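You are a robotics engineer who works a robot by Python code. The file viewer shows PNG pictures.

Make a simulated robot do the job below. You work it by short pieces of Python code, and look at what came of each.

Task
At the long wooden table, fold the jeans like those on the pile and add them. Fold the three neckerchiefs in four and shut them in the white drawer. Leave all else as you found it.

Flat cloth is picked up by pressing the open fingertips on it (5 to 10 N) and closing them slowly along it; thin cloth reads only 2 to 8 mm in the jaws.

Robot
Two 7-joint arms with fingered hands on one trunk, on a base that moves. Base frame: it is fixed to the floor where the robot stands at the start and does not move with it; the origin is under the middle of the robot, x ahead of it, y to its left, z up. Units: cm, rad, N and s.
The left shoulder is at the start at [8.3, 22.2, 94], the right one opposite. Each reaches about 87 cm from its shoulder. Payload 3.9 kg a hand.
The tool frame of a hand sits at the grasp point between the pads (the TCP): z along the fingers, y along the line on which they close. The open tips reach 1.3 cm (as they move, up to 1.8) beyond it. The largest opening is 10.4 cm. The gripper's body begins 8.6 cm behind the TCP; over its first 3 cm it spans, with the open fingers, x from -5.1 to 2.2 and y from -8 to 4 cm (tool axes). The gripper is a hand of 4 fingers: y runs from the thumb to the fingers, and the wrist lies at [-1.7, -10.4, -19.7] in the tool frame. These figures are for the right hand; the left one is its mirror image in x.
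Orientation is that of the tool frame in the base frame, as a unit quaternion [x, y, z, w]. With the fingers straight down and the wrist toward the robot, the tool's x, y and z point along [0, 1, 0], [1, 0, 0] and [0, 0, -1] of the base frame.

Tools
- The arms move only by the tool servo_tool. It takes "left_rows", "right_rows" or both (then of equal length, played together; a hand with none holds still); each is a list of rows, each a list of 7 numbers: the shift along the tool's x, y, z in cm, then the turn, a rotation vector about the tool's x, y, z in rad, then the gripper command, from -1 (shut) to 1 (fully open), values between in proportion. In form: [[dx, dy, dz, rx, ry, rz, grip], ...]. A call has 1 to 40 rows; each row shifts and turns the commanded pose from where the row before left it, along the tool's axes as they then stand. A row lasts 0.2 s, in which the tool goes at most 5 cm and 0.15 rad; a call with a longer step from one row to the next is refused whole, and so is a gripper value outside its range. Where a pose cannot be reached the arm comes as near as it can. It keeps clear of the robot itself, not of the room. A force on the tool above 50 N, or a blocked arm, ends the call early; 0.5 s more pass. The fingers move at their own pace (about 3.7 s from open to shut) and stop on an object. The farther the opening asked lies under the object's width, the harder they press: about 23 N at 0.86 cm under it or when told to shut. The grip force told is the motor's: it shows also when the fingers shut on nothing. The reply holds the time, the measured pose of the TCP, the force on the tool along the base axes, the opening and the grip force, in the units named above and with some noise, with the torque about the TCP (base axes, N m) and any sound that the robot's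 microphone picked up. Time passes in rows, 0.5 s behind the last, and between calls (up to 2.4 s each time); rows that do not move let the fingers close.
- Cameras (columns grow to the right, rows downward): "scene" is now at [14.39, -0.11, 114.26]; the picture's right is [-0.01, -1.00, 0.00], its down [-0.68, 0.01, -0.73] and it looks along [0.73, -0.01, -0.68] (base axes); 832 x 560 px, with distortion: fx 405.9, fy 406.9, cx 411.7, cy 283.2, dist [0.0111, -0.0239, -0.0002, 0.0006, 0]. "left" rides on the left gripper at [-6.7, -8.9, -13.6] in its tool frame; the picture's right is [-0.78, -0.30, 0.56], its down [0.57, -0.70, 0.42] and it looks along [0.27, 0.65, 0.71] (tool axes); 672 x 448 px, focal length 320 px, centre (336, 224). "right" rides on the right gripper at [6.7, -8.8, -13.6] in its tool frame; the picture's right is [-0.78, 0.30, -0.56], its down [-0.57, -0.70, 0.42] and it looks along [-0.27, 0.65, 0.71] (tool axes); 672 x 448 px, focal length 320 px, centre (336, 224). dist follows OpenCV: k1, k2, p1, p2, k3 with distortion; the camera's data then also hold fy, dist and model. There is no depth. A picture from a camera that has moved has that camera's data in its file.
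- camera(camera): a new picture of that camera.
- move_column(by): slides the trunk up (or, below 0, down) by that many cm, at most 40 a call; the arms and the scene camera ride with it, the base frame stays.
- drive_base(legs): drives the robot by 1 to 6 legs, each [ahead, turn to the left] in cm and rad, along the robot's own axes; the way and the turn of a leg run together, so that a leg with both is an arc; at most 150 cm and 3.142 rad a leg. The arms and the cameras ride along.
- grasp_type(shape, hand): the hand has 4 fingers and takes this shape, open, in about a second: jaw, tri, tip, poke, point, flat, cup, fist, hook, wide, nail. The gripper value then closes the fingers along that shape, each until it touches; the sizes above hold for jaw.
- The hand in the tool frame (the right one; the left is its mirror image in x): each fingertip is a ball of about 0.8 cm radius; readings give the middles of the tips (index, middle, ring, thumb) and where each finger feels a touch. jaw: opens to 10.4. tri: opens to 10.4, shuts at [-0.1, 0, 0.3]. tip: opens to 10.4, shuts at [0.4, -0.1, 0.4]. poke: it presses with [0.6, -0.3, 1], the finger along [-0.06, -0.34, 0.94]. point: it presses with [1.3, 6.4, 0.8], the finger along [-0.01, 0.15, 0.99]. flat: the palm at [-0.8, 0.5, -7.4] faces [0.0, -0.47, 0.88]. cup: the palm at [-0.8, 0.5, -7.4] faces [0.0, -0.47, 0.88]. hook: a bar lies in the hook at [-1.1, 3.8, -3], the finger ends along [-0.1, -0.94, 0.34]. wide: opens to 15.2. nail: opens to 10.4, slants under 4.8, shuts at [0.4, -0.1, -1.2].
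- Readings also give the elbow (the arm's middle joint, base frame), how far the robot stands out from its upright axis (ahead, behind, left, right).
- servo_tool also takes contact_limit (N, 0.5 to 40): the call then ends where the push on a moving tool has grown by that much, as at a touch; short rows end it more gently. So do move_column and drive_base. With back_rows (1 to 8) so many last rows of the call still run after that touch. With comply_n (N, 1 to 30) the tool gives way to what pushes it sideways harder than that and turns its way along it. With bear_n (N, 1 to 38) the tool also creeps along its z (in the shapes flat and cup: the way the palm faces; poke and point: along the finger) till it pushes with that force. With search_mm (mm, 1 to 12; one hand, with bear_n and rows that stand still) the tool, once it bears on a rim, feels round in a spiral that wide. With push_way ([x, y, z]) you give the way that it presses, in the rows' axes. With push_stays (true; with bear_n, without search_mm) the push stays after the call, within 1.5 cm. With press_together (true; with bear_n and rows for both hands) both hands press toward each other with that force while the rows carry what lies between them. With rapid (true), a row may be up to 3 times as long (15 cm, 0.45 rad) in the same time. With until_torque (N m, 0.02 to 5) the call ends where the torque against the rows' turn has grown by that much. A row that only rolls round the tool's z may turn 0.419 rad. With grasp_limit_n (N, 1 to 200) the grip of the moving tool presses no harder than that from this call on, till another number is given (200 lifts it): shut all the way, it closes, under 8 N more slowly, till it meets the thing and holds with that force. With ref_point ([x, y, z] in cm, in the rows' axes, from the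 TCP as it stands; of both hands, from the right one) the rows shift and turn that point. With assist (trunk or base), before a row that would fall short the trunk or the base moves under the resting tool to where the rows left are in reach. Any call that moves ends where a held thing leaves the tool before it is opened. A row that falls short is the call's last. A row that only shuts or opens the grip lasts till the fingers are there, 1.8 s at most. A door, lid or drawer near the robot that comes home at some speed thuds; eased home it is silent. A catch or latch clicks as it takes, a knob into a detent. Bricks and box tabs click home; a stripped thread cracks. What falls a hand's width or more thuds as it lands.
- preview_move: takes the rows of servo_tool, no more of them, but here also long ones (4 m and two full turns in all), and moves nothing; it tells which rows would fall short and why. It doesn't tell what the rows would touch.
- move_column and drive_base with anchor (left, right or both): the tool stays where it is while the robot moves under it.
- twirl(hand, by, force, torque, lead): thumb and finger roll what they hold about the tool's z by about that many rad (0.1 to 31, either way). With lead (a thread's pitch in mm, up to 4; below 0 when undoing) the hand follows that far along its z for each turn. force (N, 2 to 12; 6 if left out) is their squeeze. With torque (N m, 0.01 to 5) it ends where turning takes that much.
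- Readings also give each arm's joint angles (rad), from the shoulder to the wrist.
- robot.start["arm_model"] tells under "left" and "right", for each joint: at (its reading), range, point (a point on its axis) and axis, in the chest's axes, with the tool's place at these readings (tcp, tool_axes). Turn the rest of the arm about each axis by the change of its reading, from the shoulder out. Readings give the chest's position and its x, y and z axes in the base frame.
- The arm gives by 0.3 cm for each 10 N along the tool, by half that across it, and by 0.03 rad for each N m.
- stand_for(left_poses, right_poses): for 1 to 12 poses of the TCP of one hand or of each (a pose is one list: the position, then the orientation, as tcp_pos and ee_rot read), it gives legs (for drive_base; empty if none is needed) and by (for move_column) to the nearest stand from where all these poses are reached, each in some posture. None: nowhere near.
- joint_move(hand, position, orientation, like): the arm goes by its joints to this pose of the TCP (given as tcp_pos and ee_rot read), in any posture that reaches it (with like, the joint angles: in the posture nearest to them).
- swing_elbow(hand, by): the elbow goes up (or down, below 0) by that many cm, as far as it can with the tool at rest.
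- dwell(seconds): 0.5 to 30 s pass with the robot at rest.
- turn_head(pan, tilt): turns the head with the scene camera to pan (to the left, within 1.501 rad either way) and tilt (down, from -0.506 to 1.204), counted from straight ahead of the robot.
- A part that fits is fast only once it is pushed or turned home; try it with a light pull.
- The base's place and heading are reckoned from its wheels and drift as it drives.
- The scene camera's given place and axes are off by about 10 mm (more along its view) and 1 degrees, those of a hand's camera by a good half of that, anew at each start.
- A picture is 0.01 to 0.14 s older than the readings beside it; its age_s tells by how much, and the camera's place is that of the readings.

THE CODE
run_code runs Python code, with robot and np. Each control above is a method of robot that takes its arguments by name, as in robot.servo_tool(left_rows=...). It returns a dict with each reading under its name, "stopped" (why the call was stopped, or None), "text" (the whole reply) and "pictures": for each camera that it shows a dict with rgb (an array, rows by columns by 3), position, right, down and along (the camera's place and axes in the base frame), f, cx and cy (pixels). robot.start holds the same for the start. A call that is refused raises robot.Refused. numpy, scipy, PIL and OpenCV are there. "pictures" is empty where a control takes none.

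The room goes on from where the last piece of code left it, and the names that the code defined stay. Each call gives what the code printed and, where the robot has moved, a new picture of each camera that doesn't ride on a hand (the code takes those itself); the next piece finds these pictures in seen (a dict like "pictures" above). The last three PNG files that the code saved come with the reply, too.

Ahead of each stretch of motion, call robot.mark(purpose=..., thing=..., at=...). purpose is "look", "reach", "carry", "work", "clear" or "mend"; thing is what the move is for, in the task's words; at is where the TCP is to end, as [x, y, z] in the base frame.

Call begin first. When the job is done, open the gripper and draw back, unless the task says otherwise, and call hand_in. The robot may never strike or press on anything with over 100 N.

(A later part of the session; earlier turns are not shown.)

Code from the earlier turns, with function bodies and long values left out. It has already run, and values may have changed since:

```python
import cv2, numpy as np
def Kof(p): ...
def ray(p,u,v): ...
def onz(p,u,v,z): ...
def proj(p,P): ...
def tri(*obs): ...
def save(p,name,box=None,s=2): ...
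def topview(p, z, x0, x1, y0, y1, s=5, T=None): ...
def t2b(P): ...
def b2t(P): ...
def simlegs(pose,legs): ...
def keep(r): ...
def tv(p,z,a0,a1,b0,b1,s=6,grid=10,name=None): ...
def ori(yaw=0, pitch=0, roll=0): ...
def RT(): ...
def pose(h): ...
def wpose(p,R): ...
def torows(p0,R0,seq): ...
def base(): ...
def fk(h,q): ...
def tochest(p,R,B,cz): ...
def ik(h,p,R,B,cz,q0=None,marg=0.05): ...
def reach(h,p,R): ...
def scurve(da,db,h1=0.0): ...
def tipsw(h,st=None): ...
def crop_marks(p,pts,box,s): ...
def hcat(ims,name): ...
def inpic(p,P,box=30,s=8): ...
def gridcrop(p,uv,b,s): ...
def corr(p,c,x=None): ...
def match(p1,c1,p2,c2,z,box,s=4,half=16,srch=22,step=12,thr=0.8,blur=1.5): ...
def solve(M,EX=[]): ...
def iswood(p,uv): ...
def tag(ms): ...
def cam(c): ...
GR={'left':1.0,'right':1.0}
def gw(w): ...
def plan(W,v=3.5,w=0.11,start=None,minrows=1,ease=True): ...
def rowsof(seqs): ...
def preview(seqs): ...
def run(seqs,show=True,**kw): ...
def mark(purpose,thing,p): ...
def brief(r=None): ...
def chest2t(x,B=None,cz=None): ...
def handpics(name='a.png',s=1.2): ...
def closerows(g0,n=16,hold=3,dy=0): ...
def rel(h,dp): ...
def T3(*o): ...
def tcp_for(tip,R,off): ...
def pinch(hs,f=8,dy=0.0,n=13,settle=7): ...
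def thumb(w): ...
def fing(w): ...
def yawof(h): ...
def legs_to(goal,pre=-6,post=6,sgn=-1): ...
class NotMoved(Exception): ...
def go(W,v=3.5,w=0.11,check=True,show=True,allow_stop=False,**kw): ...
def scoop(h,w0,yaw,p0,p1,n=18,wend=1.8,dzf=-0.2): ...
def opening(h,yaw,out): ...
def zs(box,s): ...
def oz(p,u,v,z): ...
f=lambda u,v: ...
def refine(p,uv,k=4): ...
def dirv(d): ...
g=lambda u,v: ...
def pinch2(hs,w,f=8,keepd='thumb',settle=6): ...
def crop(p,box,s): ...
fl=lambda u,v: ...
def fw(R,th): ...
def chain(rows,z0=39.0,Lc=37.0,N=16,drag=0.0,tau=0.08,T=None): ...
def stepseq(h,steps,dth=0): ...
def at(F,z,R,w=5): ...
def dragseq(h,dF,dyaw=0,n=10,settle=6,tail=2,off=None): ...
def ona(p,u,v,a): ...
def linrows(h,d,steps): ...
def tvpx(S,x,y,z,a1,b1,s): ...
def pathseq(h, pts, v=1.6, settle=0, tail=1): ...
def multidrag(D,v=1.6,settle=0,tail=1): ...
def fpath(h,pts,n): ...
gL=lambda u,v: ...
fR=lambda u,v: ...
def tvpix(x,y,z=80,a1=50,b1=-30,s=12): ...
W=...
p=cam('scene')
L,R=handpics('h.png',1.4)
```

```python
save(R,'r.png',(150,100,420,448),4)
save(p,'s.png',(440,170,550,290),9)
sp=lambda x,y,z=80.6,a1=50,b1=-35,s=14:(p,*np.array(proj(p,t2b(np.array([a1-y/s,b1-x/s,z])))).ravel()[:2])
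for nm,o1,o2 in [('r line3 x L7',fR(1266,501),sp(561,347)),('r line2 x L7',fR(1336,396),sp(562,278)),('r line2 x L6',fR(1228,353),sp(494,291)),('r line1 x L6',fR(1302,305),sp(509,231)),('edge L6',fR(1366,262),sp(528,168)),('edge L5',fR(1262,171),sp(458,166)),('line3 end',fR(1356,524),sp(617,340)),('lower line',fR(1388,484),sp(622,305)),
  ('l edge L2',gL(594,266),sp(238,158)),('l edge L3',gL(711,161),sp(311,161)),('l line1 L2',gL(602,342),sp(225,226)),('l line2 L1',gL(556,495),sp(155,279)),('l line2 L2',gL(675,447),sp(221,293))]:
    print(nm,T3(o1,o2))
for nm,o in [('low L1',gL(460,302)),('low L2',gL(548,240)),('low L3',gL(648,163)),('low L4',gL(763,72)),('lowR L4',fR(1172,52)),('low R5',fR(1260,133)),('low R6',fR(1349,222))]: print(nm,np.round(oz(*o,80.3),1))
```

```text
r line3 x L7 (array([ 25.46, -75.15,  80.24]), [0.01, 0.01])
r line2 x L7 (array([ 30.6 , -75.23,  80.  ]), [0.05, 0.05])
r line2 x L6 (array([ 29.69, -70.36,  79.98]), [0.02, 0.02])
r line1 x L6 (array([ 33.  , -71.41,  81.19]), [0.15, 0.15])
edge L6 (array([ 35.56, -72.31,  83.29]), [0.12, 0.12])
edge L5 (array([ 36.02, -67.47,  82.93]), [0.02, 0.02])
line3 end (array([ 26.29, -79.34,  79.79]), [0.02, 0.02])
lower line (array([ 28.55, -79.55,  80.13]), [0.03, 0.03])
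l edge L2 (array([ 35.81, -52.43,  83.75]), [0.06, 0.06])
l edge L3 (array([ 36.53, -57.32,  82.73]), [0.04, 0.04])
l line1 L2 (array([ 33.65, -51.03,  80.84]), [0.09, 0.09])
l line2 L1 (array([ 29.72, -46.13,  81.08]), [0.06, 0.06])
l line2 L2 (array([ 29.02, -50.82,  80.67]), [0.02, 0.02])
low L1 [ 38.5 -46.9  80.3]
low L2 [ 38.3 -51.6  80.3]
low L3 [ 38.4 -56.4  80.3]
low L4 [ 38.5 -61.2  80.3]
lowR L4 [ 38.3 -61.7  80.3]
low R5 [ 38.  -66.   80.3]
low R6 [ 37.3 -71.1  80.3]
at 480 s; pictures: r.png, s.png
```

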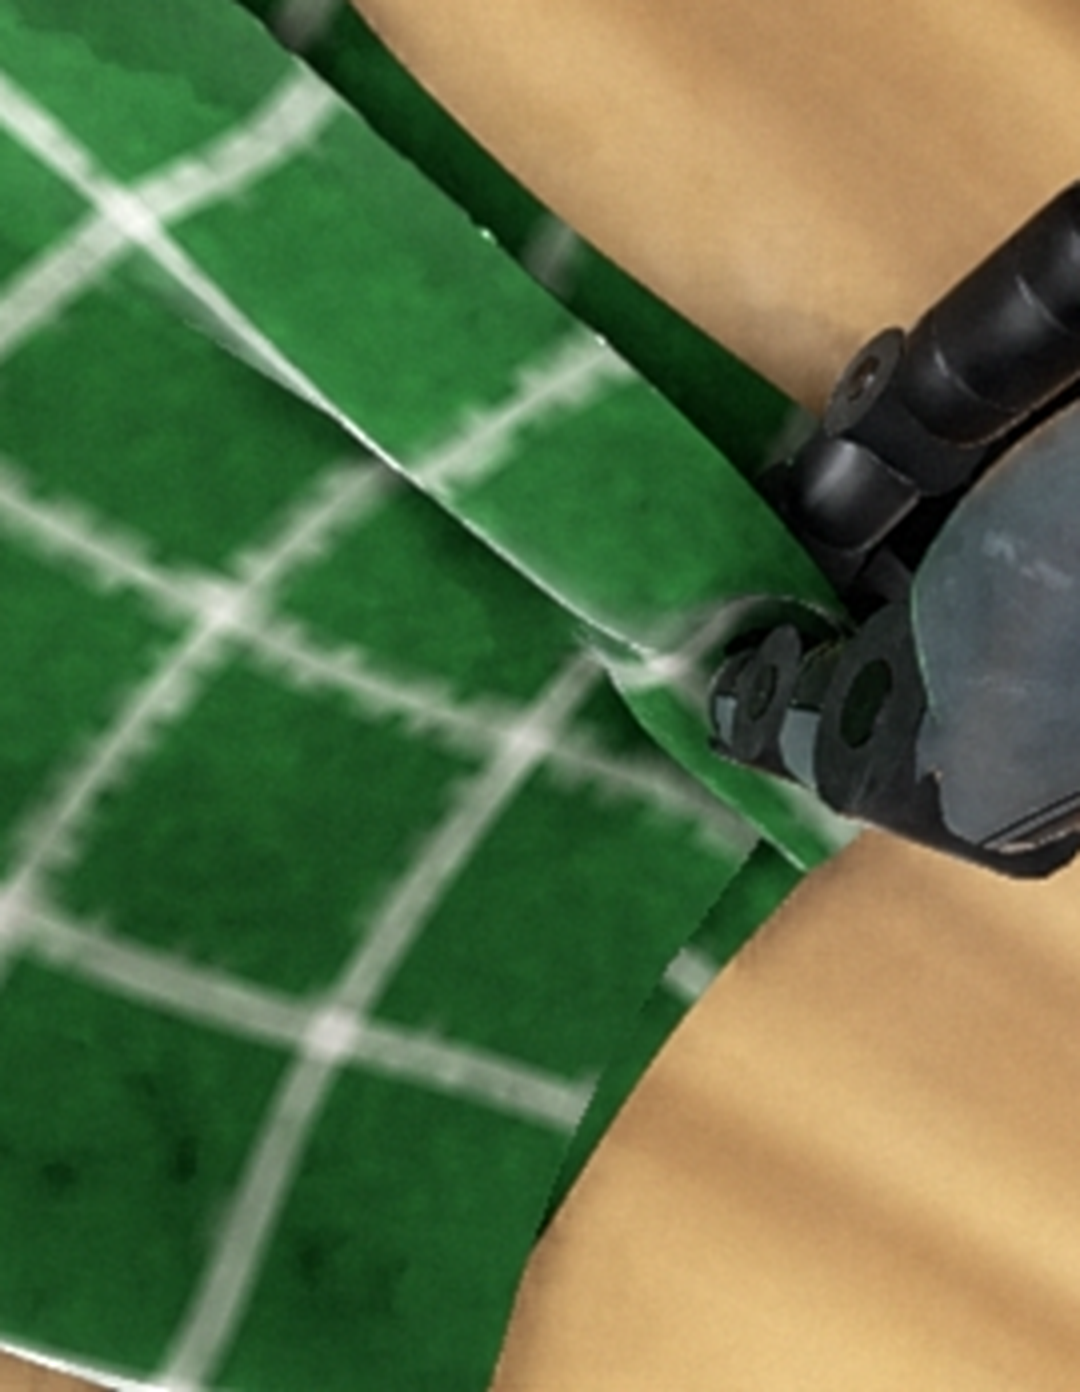

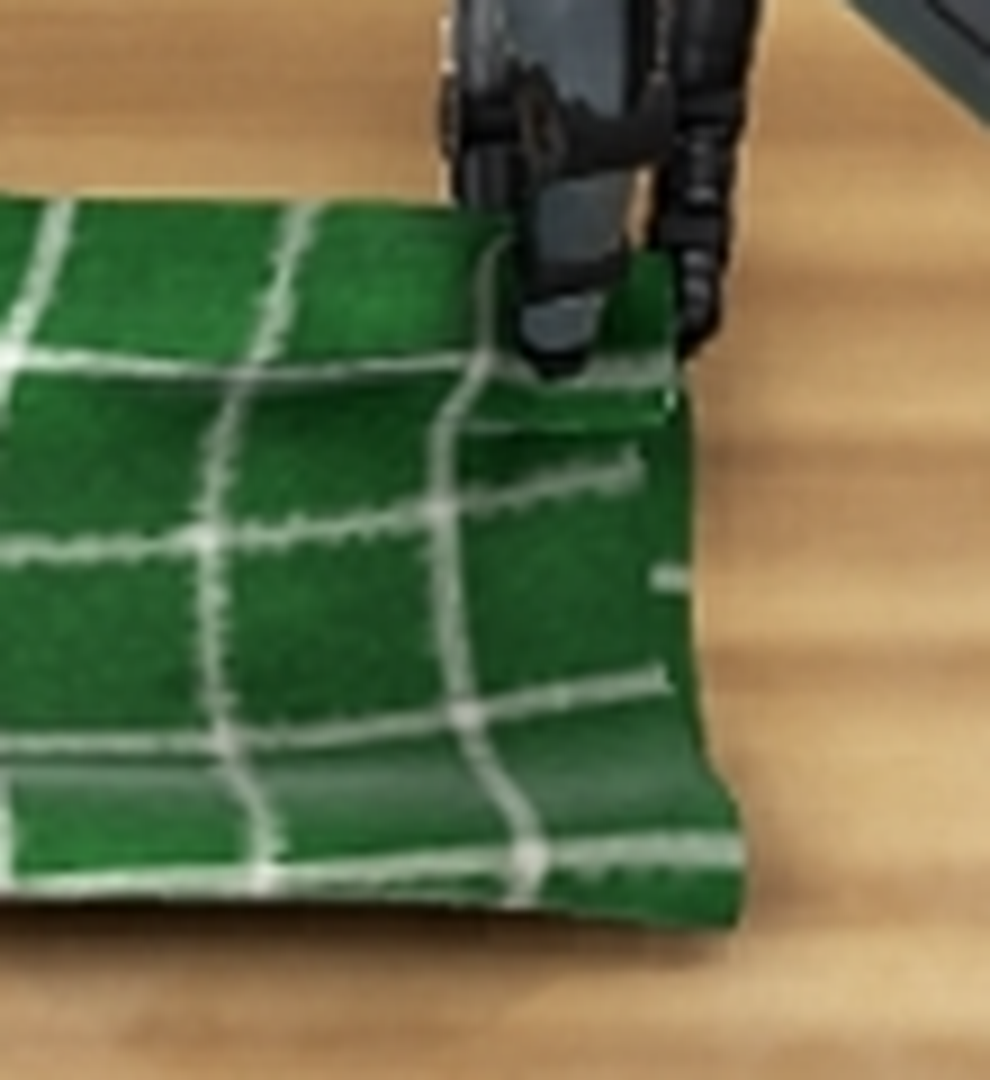

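```python
S={'left':fpath('left',[((35.2,None,82.1),None,0.0),((37.5,None,82.1),ori(0,-28),2.6),((41.0,None,82.6),ori(0,-20),4.8),((42.0,-44,90),ori(0,-8),6.5)],[3,5,4,4]),
   'right':fpath('right',[((36.0,-77.6,82.2),None,0.0),((38.3,None,82.1),ori(0,-28),2.6),((41.8,None,82.6),ori(0,-20),4.8),((42.0,-78.5,90),ori(0,-8),6.5)],[3,5,4,4])}
t=preview(S); print(t); assert 'fall short' not in t
mark('clear','green neckerchief',S['right'][-1][0])
r=run(S)
p=cam('scene'); tv(p,80.6,-5,50,-95,-35,14,5,'t.png'); L,R=handpics('h.png',1.4)
```

```text
every row is in reach
t 483.9 stopped None base [-27.54 -60.4    0.02] cz 121.17
  left [ 38.17 -43.93  90.8 ] F [-0.   0.4 -0.2] w 6.2 gf 0.1 elb [  0. -26. 104.] q [ 0.71  0.56 -0.64  1.57  0.55 -1.41  0.73]
  right [ 38.09 -78.52  90.99] F [ 0.2 -0.4 -0.2] w 6.58 gf 0.0 elb [  0. -97. 105.] q [ 0.65  0.68 -0.61  1.64  0.6  -1.39  0.74]
  > left joints allow a turn about the tool's z of: [1.571, -1.745]
  > right joints allow a turn about the tool's z of: [1.92, -1.745]
  > stops so far: 1
at 484 s; pictures: scene, t.png, h.png
```

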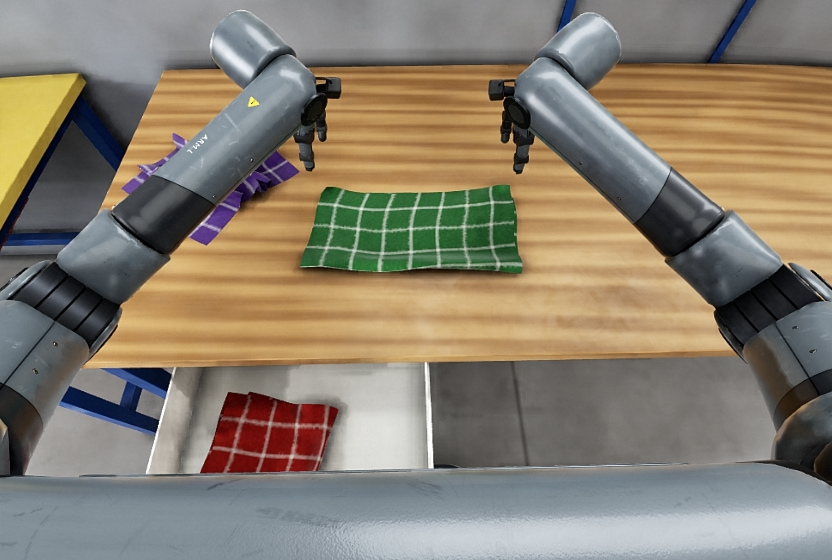

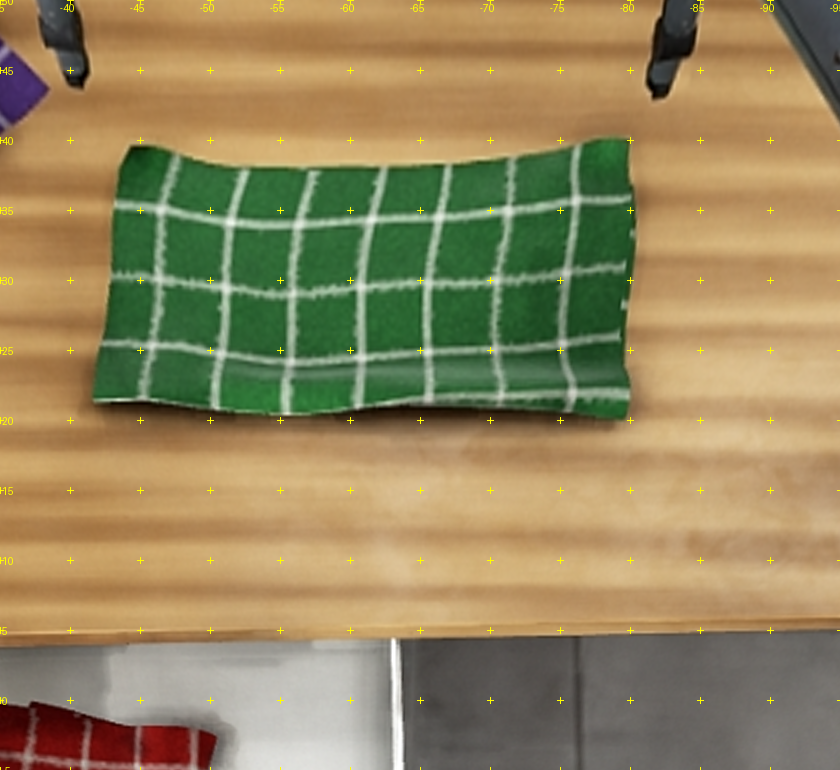

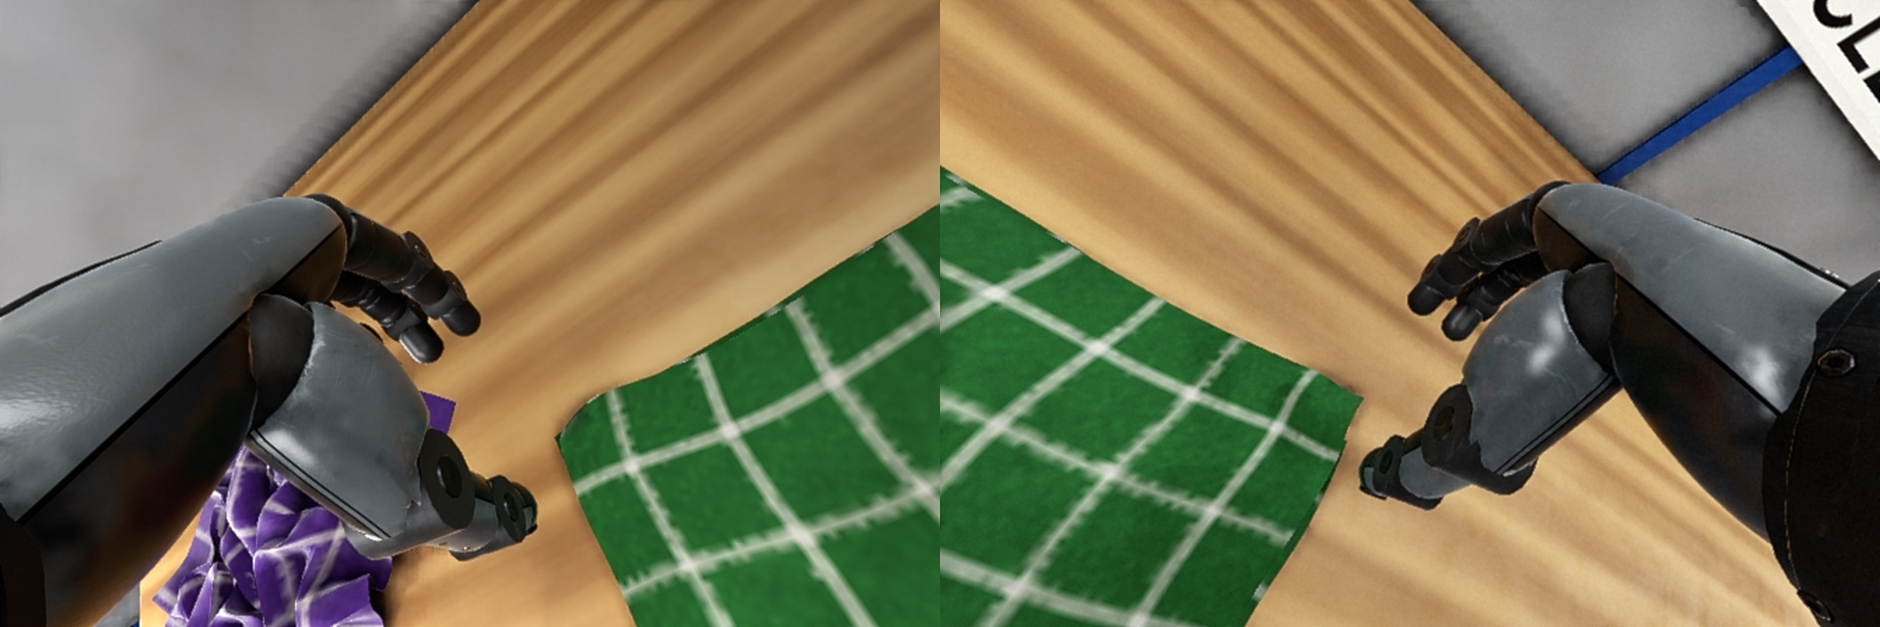

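```python
save(L,'l.png',(370,240,490,360),8)
save(p,'s.png',(295,170,375,230),12)
```

```text
at 484 s; pictures: l.png, s.png
```

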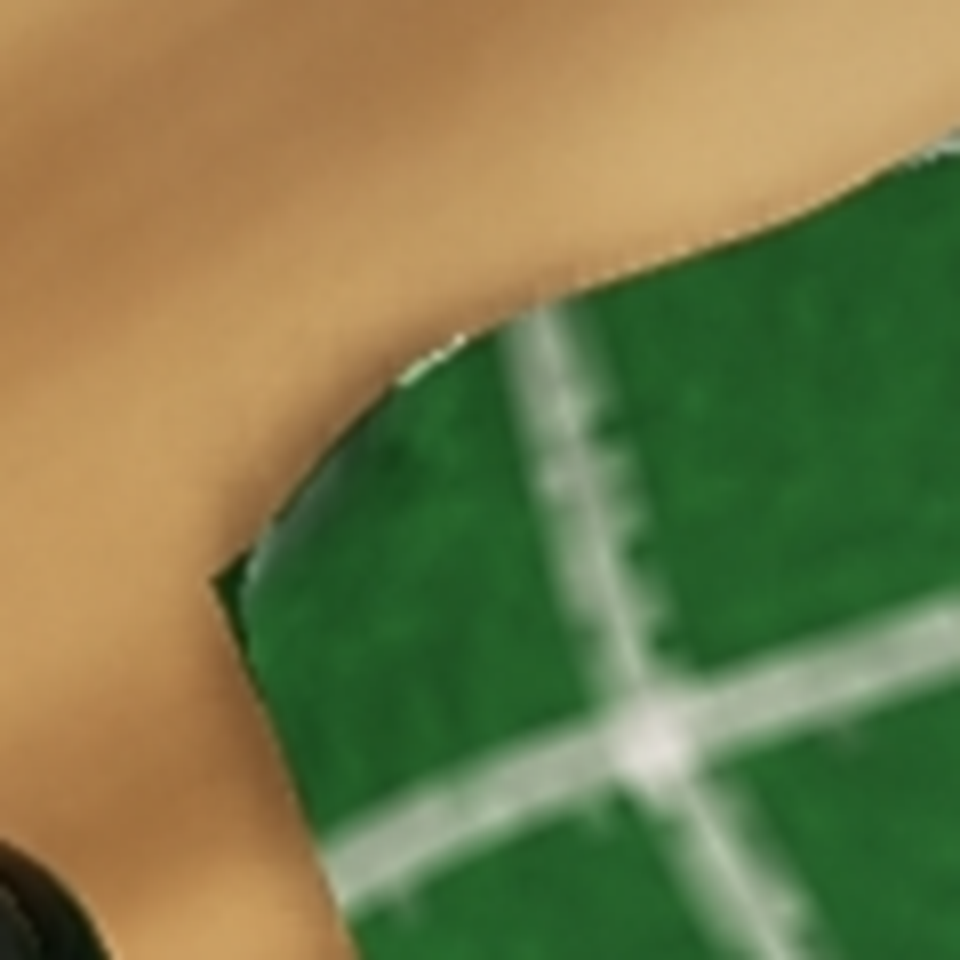

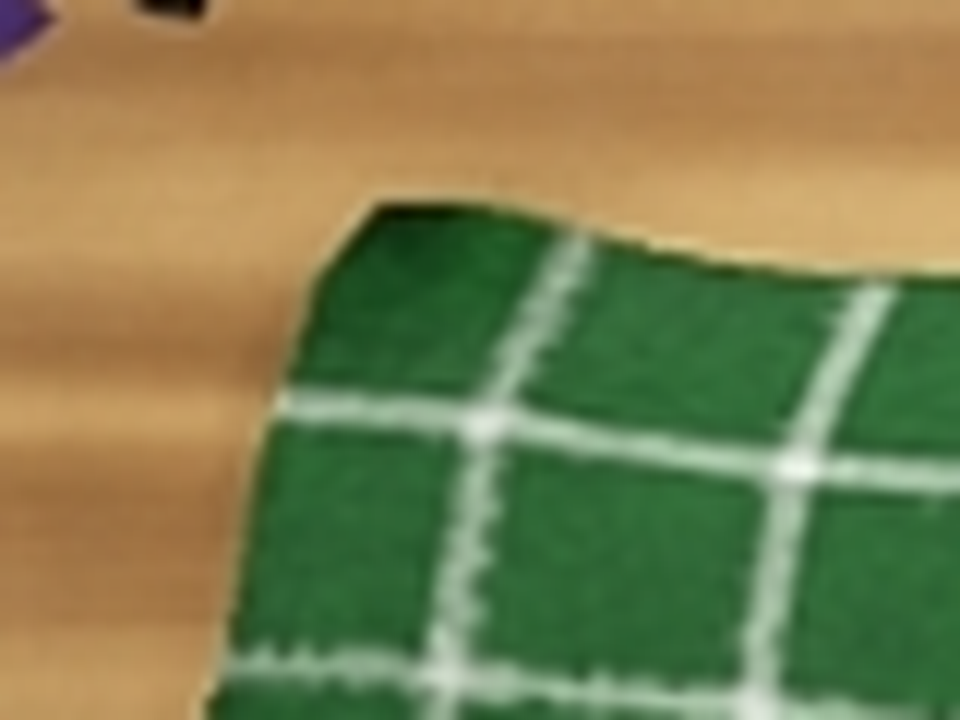

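```python
RM=ori(90,1)
RPu=ori(-15,-10)
PL=at((43.8,-34.2),81.5,RPu,4)
W={'right':[((32,-67,89),ori(55,-2),gw(7.5)),((29.4,-61.3,85),ori(88,1),gw(8)),((29.4,-61.1,82.1),RM,gw(8))],
   'left':[(PL+[-1.2,-4,7],ori(-8,-9),gw(5)),(PL+[0,0,2.8],RPu,gw(4)),(PL,RPu,gw(4))]}
S=plan(W,v=[3.5,3,1.5]); t=preview(S); print(t); assert 'fall short' not in t
mark('reach','green neckerchief',W['right'][-1][0])
r=run(S)
for h in ['left','right']:
    print(h); print(np.round([b2t(x) for x in tipsw(h)],2))
p=cam('scene'); tv(p,80.6,10,65,-90,0,11,5,'t.png'); L,R=handpics('h.png',1.4)
```

```text
every row is in reach
t 488.0 stopped None base [-27.54 -60.4    0.02] cz 121.17
  left [ 41.09 -33.58  82.33] F [-0.2  0.4  0.1] w 4.03 gf 0.0 elb [  0. -25. 105.] q [ 0.71  0.62 -0.6   1.2   0.82 -1.1   0.15]
  right [ 29.43 -61.08  82.03] F [ 0.3 -0.3 -0.5] w 8.05 gf 0.1 elb [  2. -92. 104.] q [ 0.73  0.54 -0.8   1.48  1.35 -1.15 -0.82]
  > left joints allow a turn about the tool's z of: [0.698, -1.571]
  > right joints allow a turn about the tool's z of: [2.793, -1.222]
  > stops so far: 1
left
[[ 43.42 -35.13  81.47]
 [ 43.99 -33.15  81.47]
 [ 44.57 -31.27  81.82]
 [ 38.35 -32.82  82.54]]
right
[[ 28.36 -56.37  81.67]
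 [ 30.53 -56.39  81.73]
 [ 32.81 -56.39  82.02]
 [ 29.52 -65.97  81.69]]
at 488 s; pictures: scene, t.png, h.png
```

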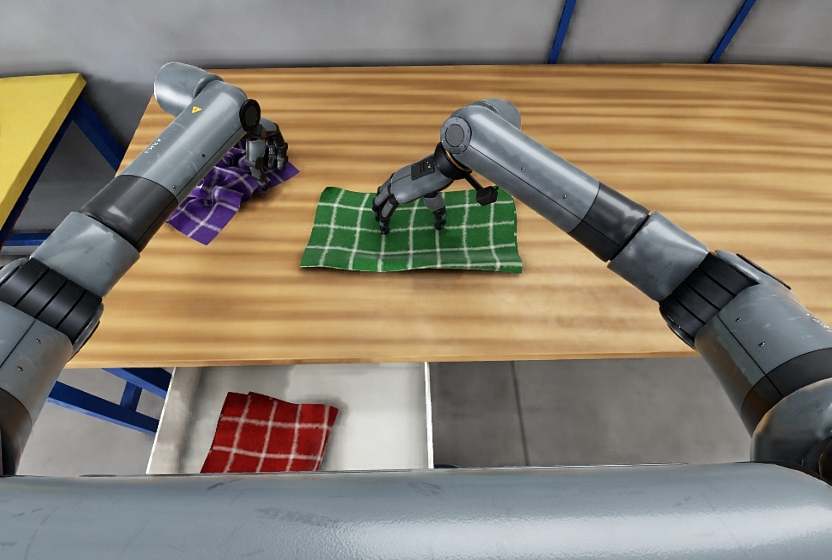

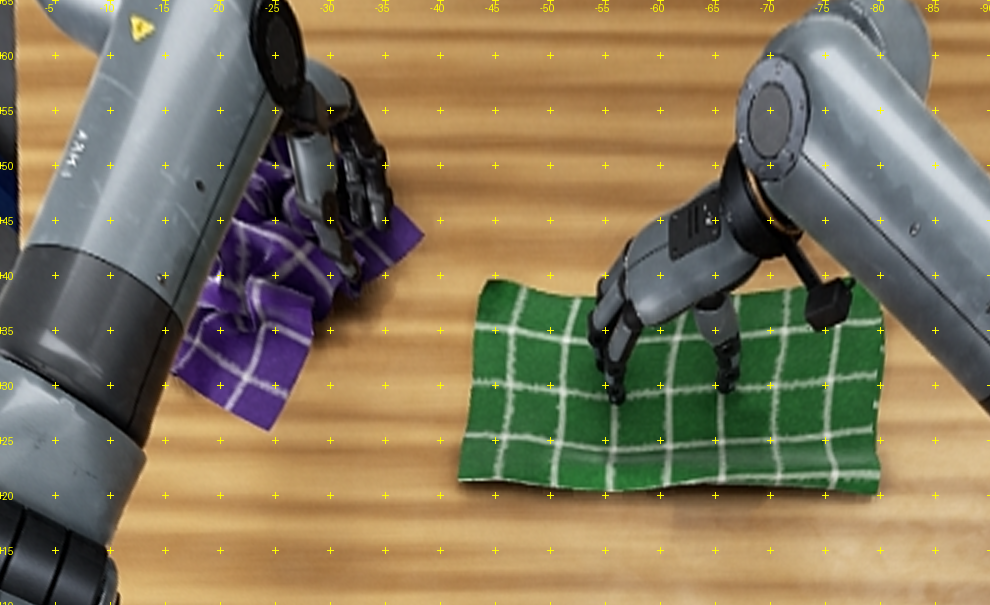

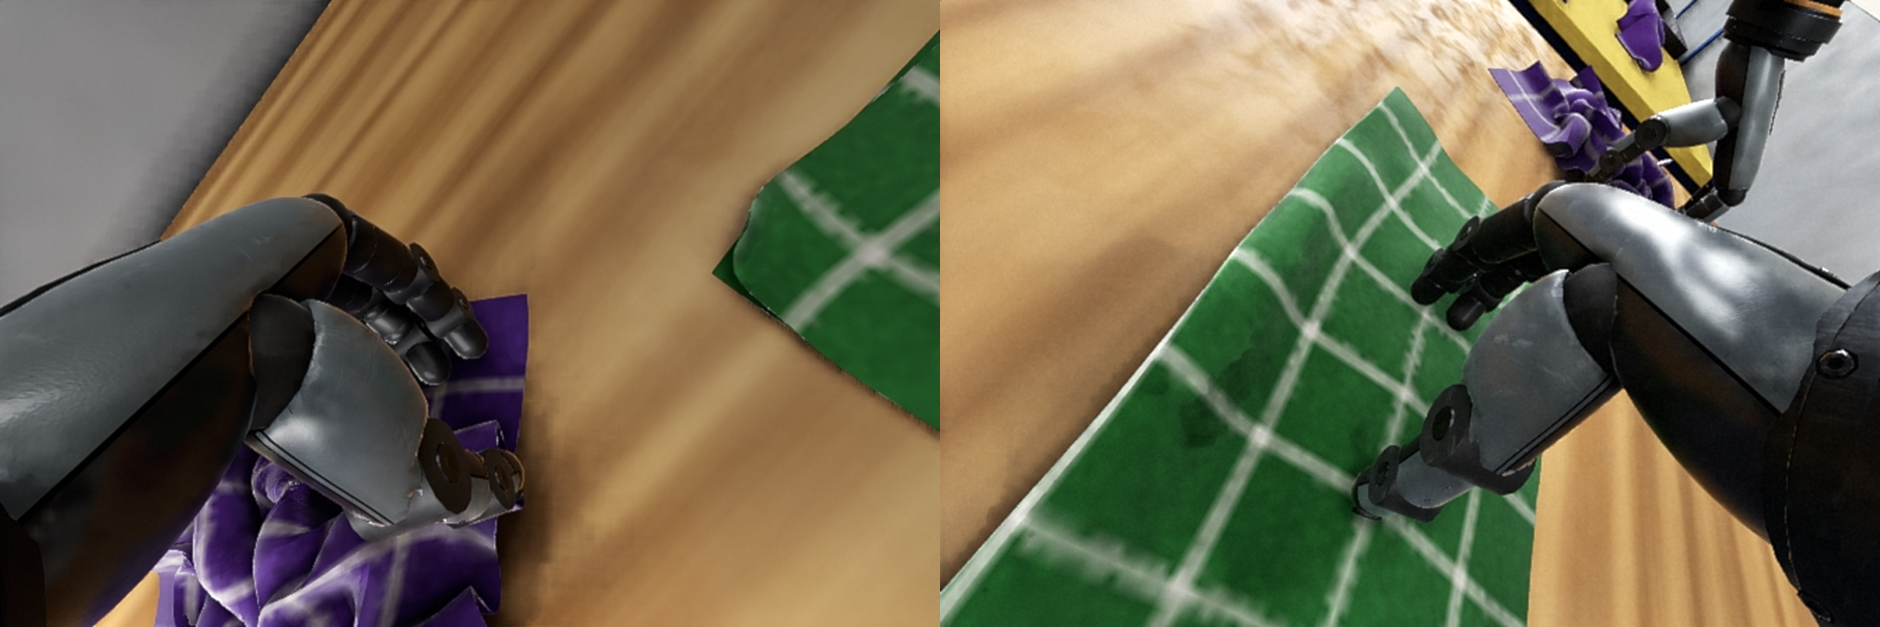

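```python
mark('work','green neckerchief',(29.4,-61.1,81.1))
r=pinch(['right'],f=9,n=16,settle=7)
print(np.round([b2t(x) for x in tipsw('right')],2))
p=cam('scene'); tv(p,80.6,10,50,-90,-35,16,5,'t.png'); L,R=handpics('h.png',1.4)
```

```text
t 492.4 stopped stopped in row 14 (right hand): the held thing left the tool; the commanded pose is now the measured one base [-27.54 -60.4    0.02] cz 121.2
  left [ 41.06 -33.51  82.38] F [-0.2  0.4  0.1] w 4.03 gf 0.0 elb [  0. -25. 105.] q [ 0.71  0.62 -0.6   1.2   0.82 -1.1   0.15]
  right [ 29.37 -60.63  81.24] F [0.2 1.4 5.4] w 4.67 gf 0.0 elb [  2. -92. 104.] q [ 0.73  0.52 -0.81  1.46  1.34 -1.14 -0.84]
  > left_mean force: [-0.35, 0.2, 0.07]
  > right_mean force: [0.5, -0.19, 7.3]
  > right joints allow a turn about the tool's z of: [2.618, -1.047]
  > stops so far: 1
  > stopped in row 14 (right hand): the held thing left the tool; the commanded pose is now the measured one
[[ 28.39 -57.28  80.86]
 [ 30.46 -57.35  80.87]
 [ 32.55 -57.64  81.33]
 [ 29.37 -63.86  80.89]]
at 493 s; pictures: scene, t.png, h.png
```

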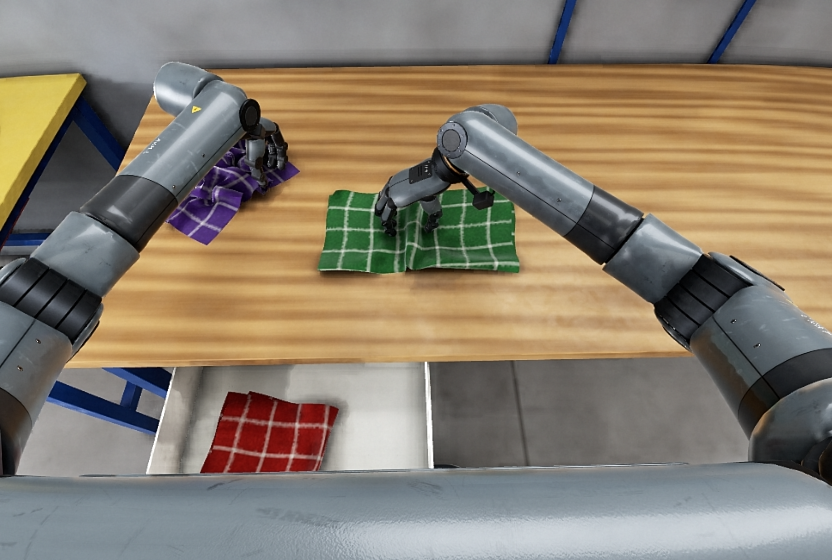

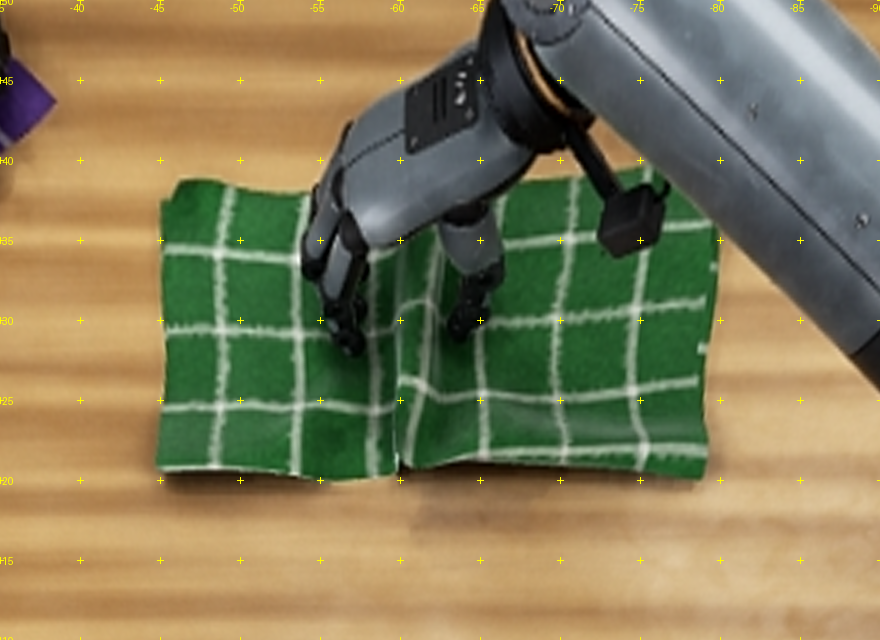

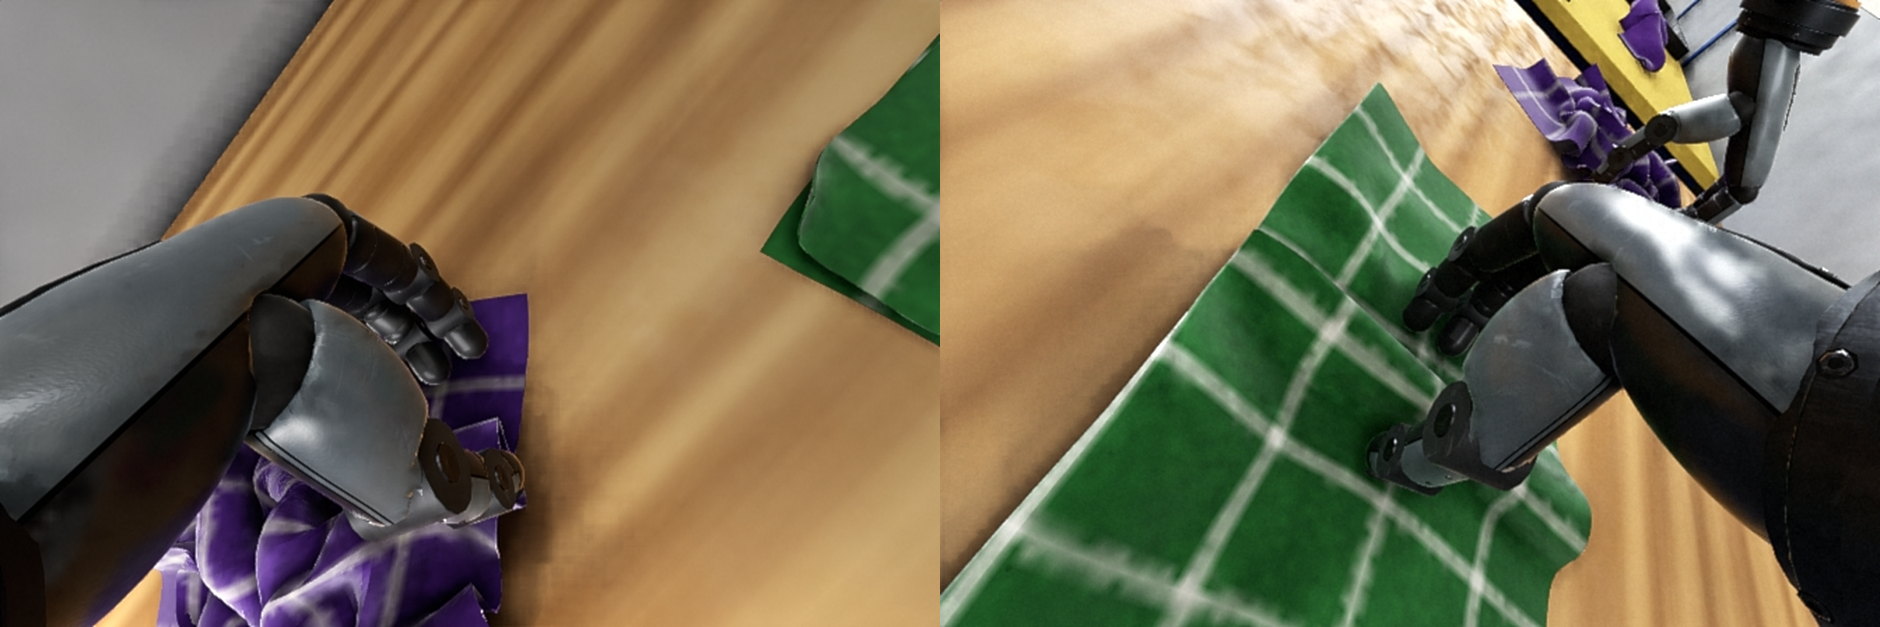

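```python
GR['right']=gw(4.67)
r=pinch(['right'],f=9,n=10,settle=2)
print(np.round([b2t(x) for x in tipsw('right')],2))
p=cam('scene'); tv(p,80.6,10,50,-90,-35,16,5,'t.png'); L,R=handpics('h.png',1.4)
```

```text
t 497.4 stopped None base [-27.54 -60.4    0.02] cz 121.18
  left [ 41.02 -33.57  82.48] F [-0.1  0.4 -0.1] w 4.03 gf 0.2 elb [  0. -25. 105.] q [ 0.71  0.62 -0.6   1.2   0.82 -1.1   0.15]
  right [ 29.41 -60.68  81.04] F [-0.1 -1.3  9.7] w 0.88 gf 23.4 elb [  2. -92. 104.] q [ 0.72  0.52 -0.81  1.45  1.35 -1.13 -0.85]
  > left_mean force: [-0.21, 0.28, -0.15]
  > right_mean force: [0.39, -1.22, 9.5]
  > right joints allow a turn about the tool's z of: [2.618, -1.047]
  > stops so far: 1
[[ 28.63 -59.55  80.67]
 [ 30.49 -59.57  80.77]
 [ 32.47 -59.89  81.05]
 [ 29.41 -61.23  80.97]]
at 498 s; pictures: scene, t.png, h.png
```

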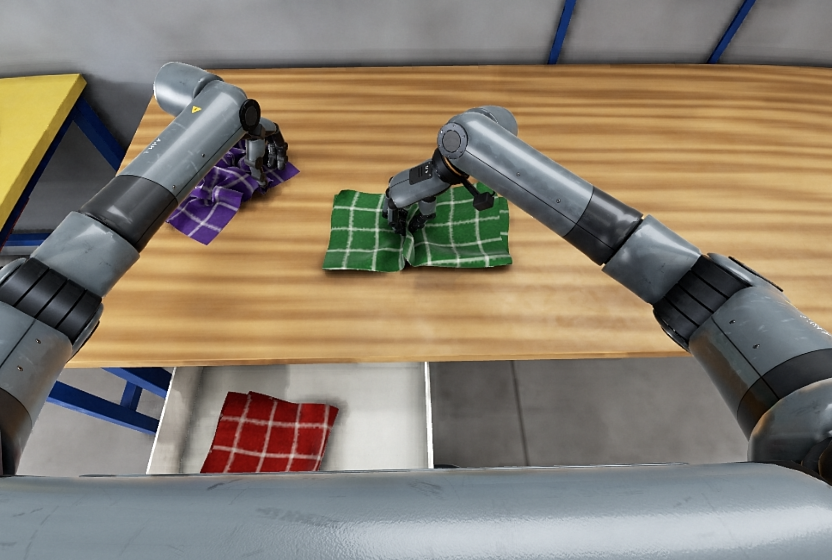

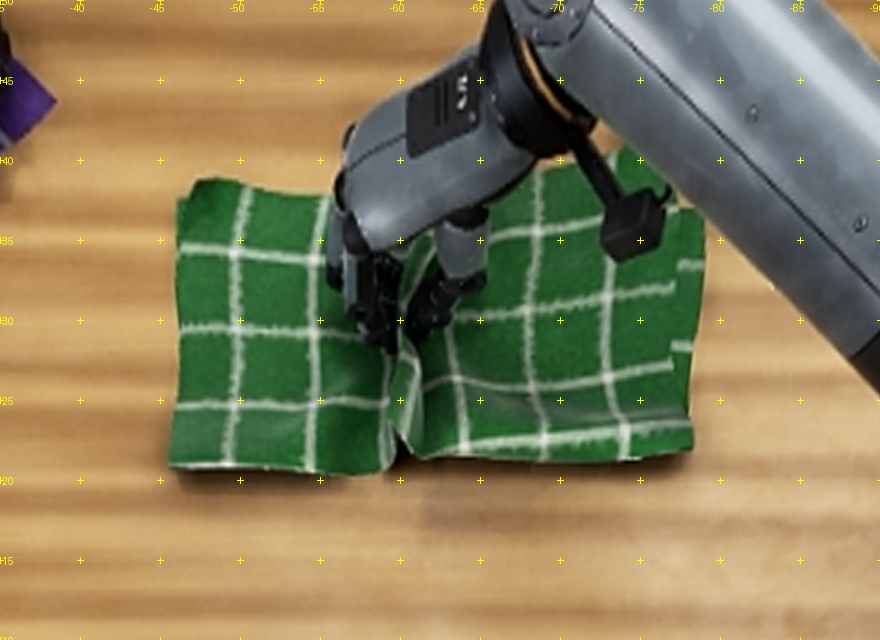

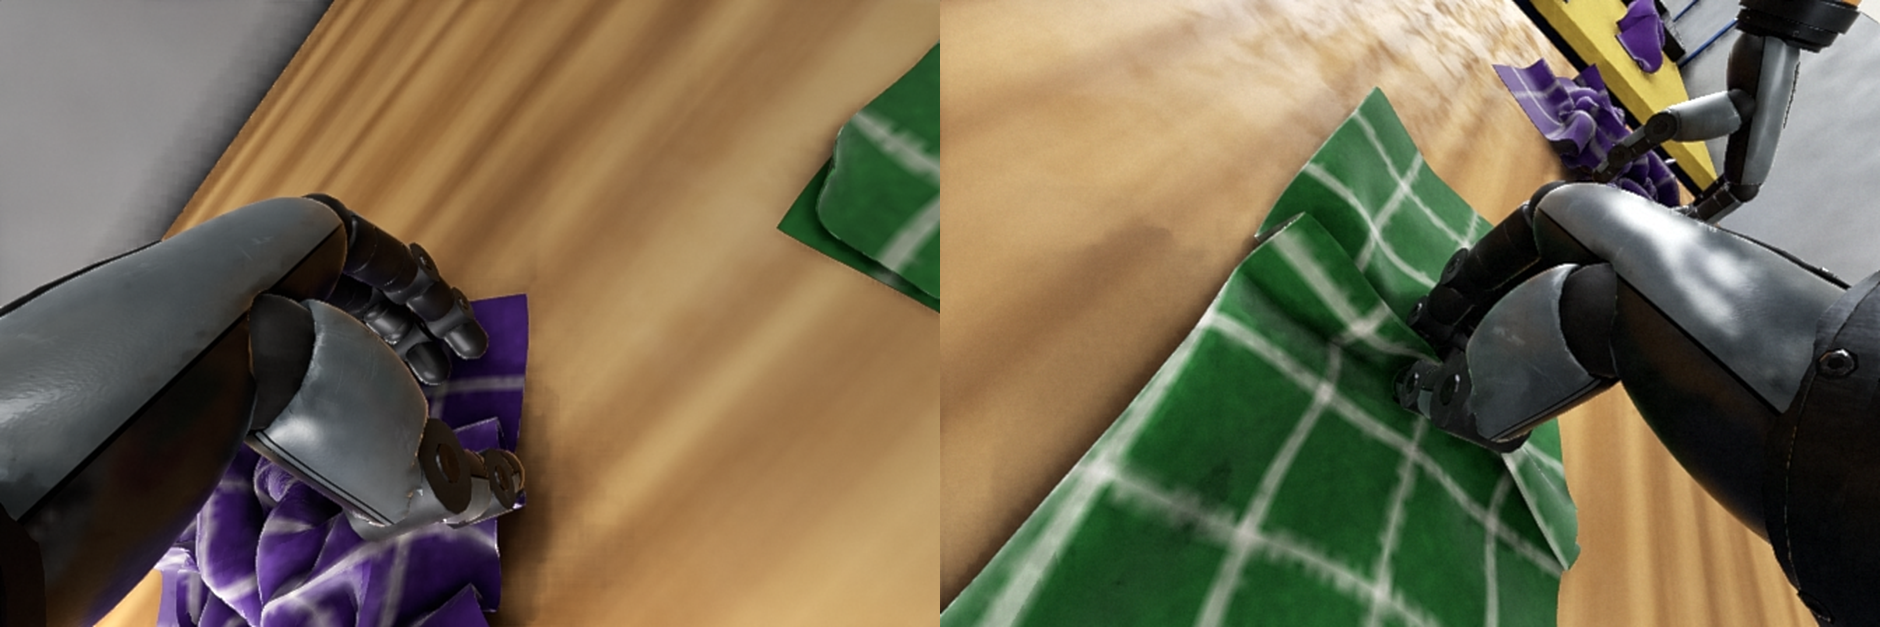

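```python
mark('work','green neckerchief',(29.4,-60.7,99))
r=go({'right':[((29.4,-60.7,85),None),((29.4,-60.7,99.5),None)]},v=[1.0,2.0])
p=cam('scene'); save(p,'s.png',(280,60,580,320),3); L,R=handpics('h.png',1.4)
```

```text
t 500.6 stopped None base [-27.54 -60.4    0.02] cz 121.18
  left [ 41.11 -33.54  82.37] F [-0.4  0.6  0. ] w 4.03 gf 0.0 elb [  0. -25. 105.] q [ 0.71  0.62 -0.6   1.2   0.82 -1.1   0.15]
  right [ 29.43 -60.63  98.98] F [ 0.3 -0.1 -0.5] w 0.78 gf 23.0 elb [  5. -94. 109.] q [ 0.89  0.63 -0.64  1.7   1.46 -1.39 -0.58]
  > right joints allow a turn about the tool's z of: [2.094, -2.443]
  > stops so far: 1
at 501 s; pictures: scene, s.png, h.png
```

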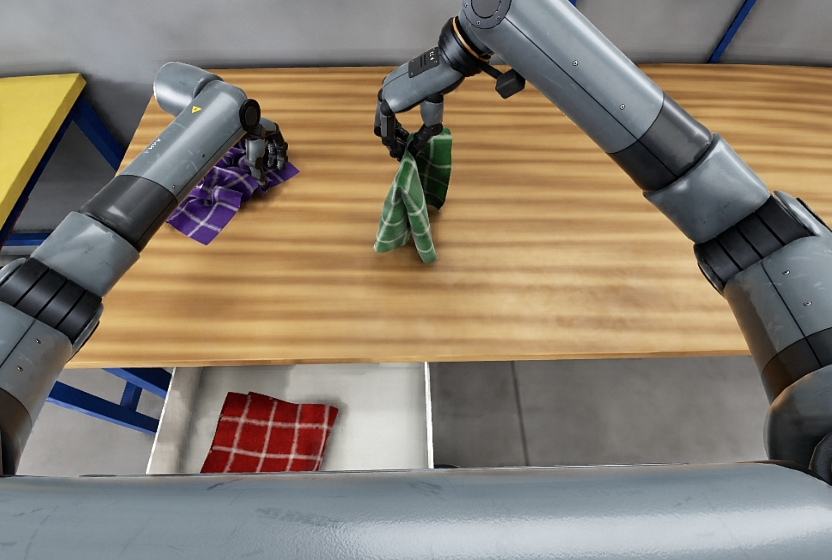

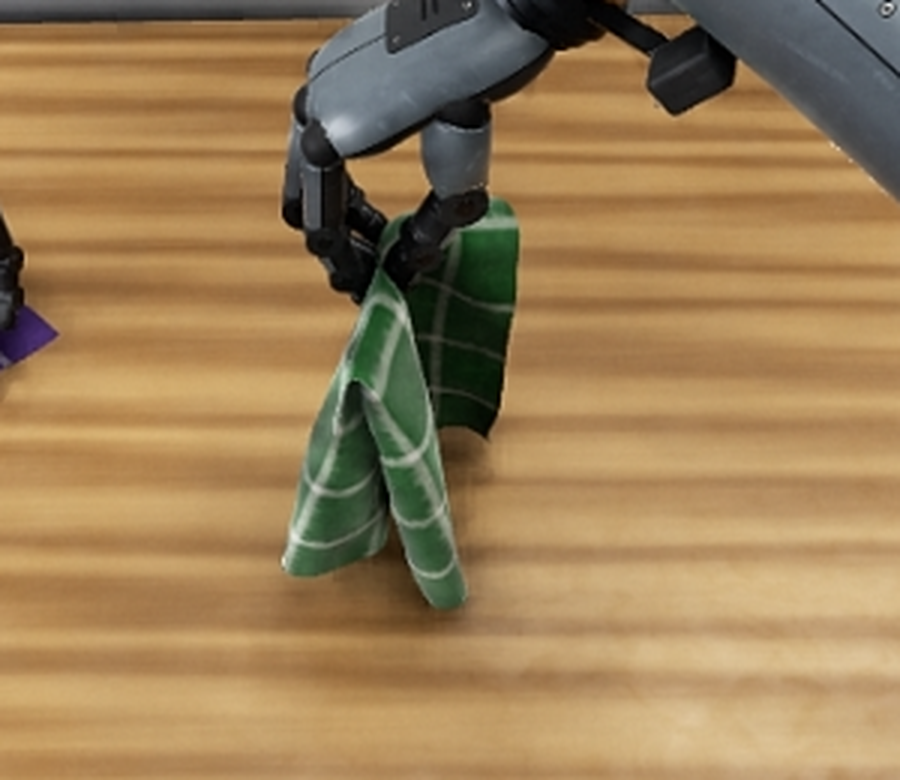

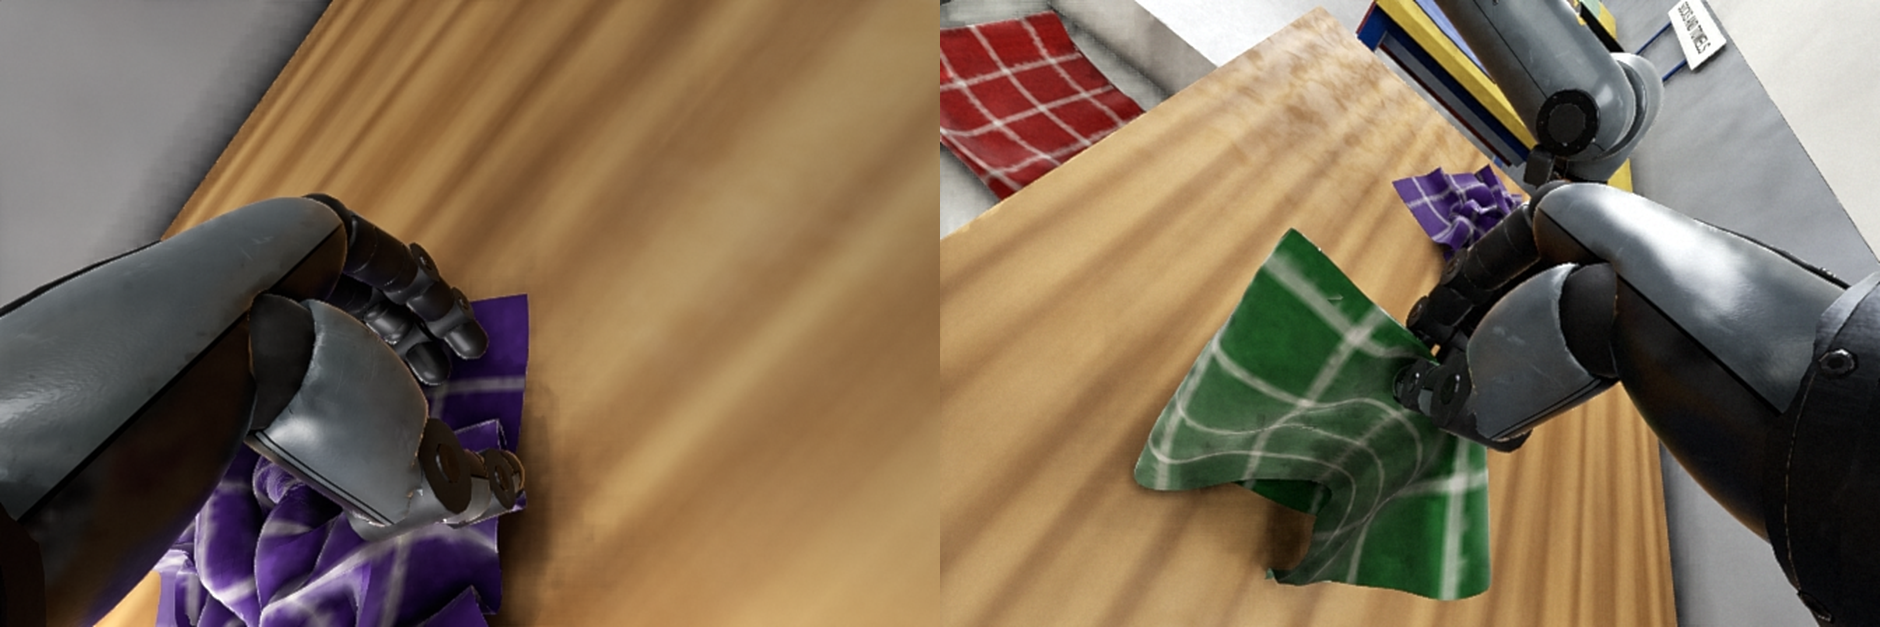

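```python
S=plan({'right':[((22,-68,101),None),((10,-78,101),None)]},v=2.4)
n=len(S['right'])
sl=fpath('left',[((None,None,81.4),ori(-15,-14),2.2),((None,None,80.75),None,None)],[n-5,5])
S['left']=sl
t=preview(S); print(t); assert 'fall short' not in t
mark('carry','green neckerchief',(10,-78,101))
r=run(S)
print(np.round([b2t(x) for x in tipsw('left')],2))
p=cam('scene'); L,R=handpics('h.png',1.4)
```

```text
every row is in reach
t 504.8 stopped None base [-27.54 -60.4    0.02] cz 121.1
  left [ 42.03 -33.84  81.55] F [-0.5  0.2  0.1] w 2.38 gf 0.1 elb [  2. -27. 106.] q [ 0.8   0.56 -0.64  1.04  0.85 -1.13  0.1 ]
  right [ 10.03 -78.03 101.07] F [ 0.6 -0.1 -0.3] w 0.78 gf 22.6 elb [ -15. -109.  110.] q [ 0.04  1.18  0.08  2.47  1.81 -1.42 -0.63]
  > left joints allow a turn about the tool's z of: [0.524, -1.396]
  > right joints allow a turn about the tool's z of: [0.0, -2.967]
  > stops so far: 1
[[ 43.51 -35.06  80.71]
 [ 44.05 -33.24  80.84]
 [ 44.62 -31.31  81.04]
 [ 40.13 -33.34  81.74]]
at 505 s; pictures: scene, h.png
```

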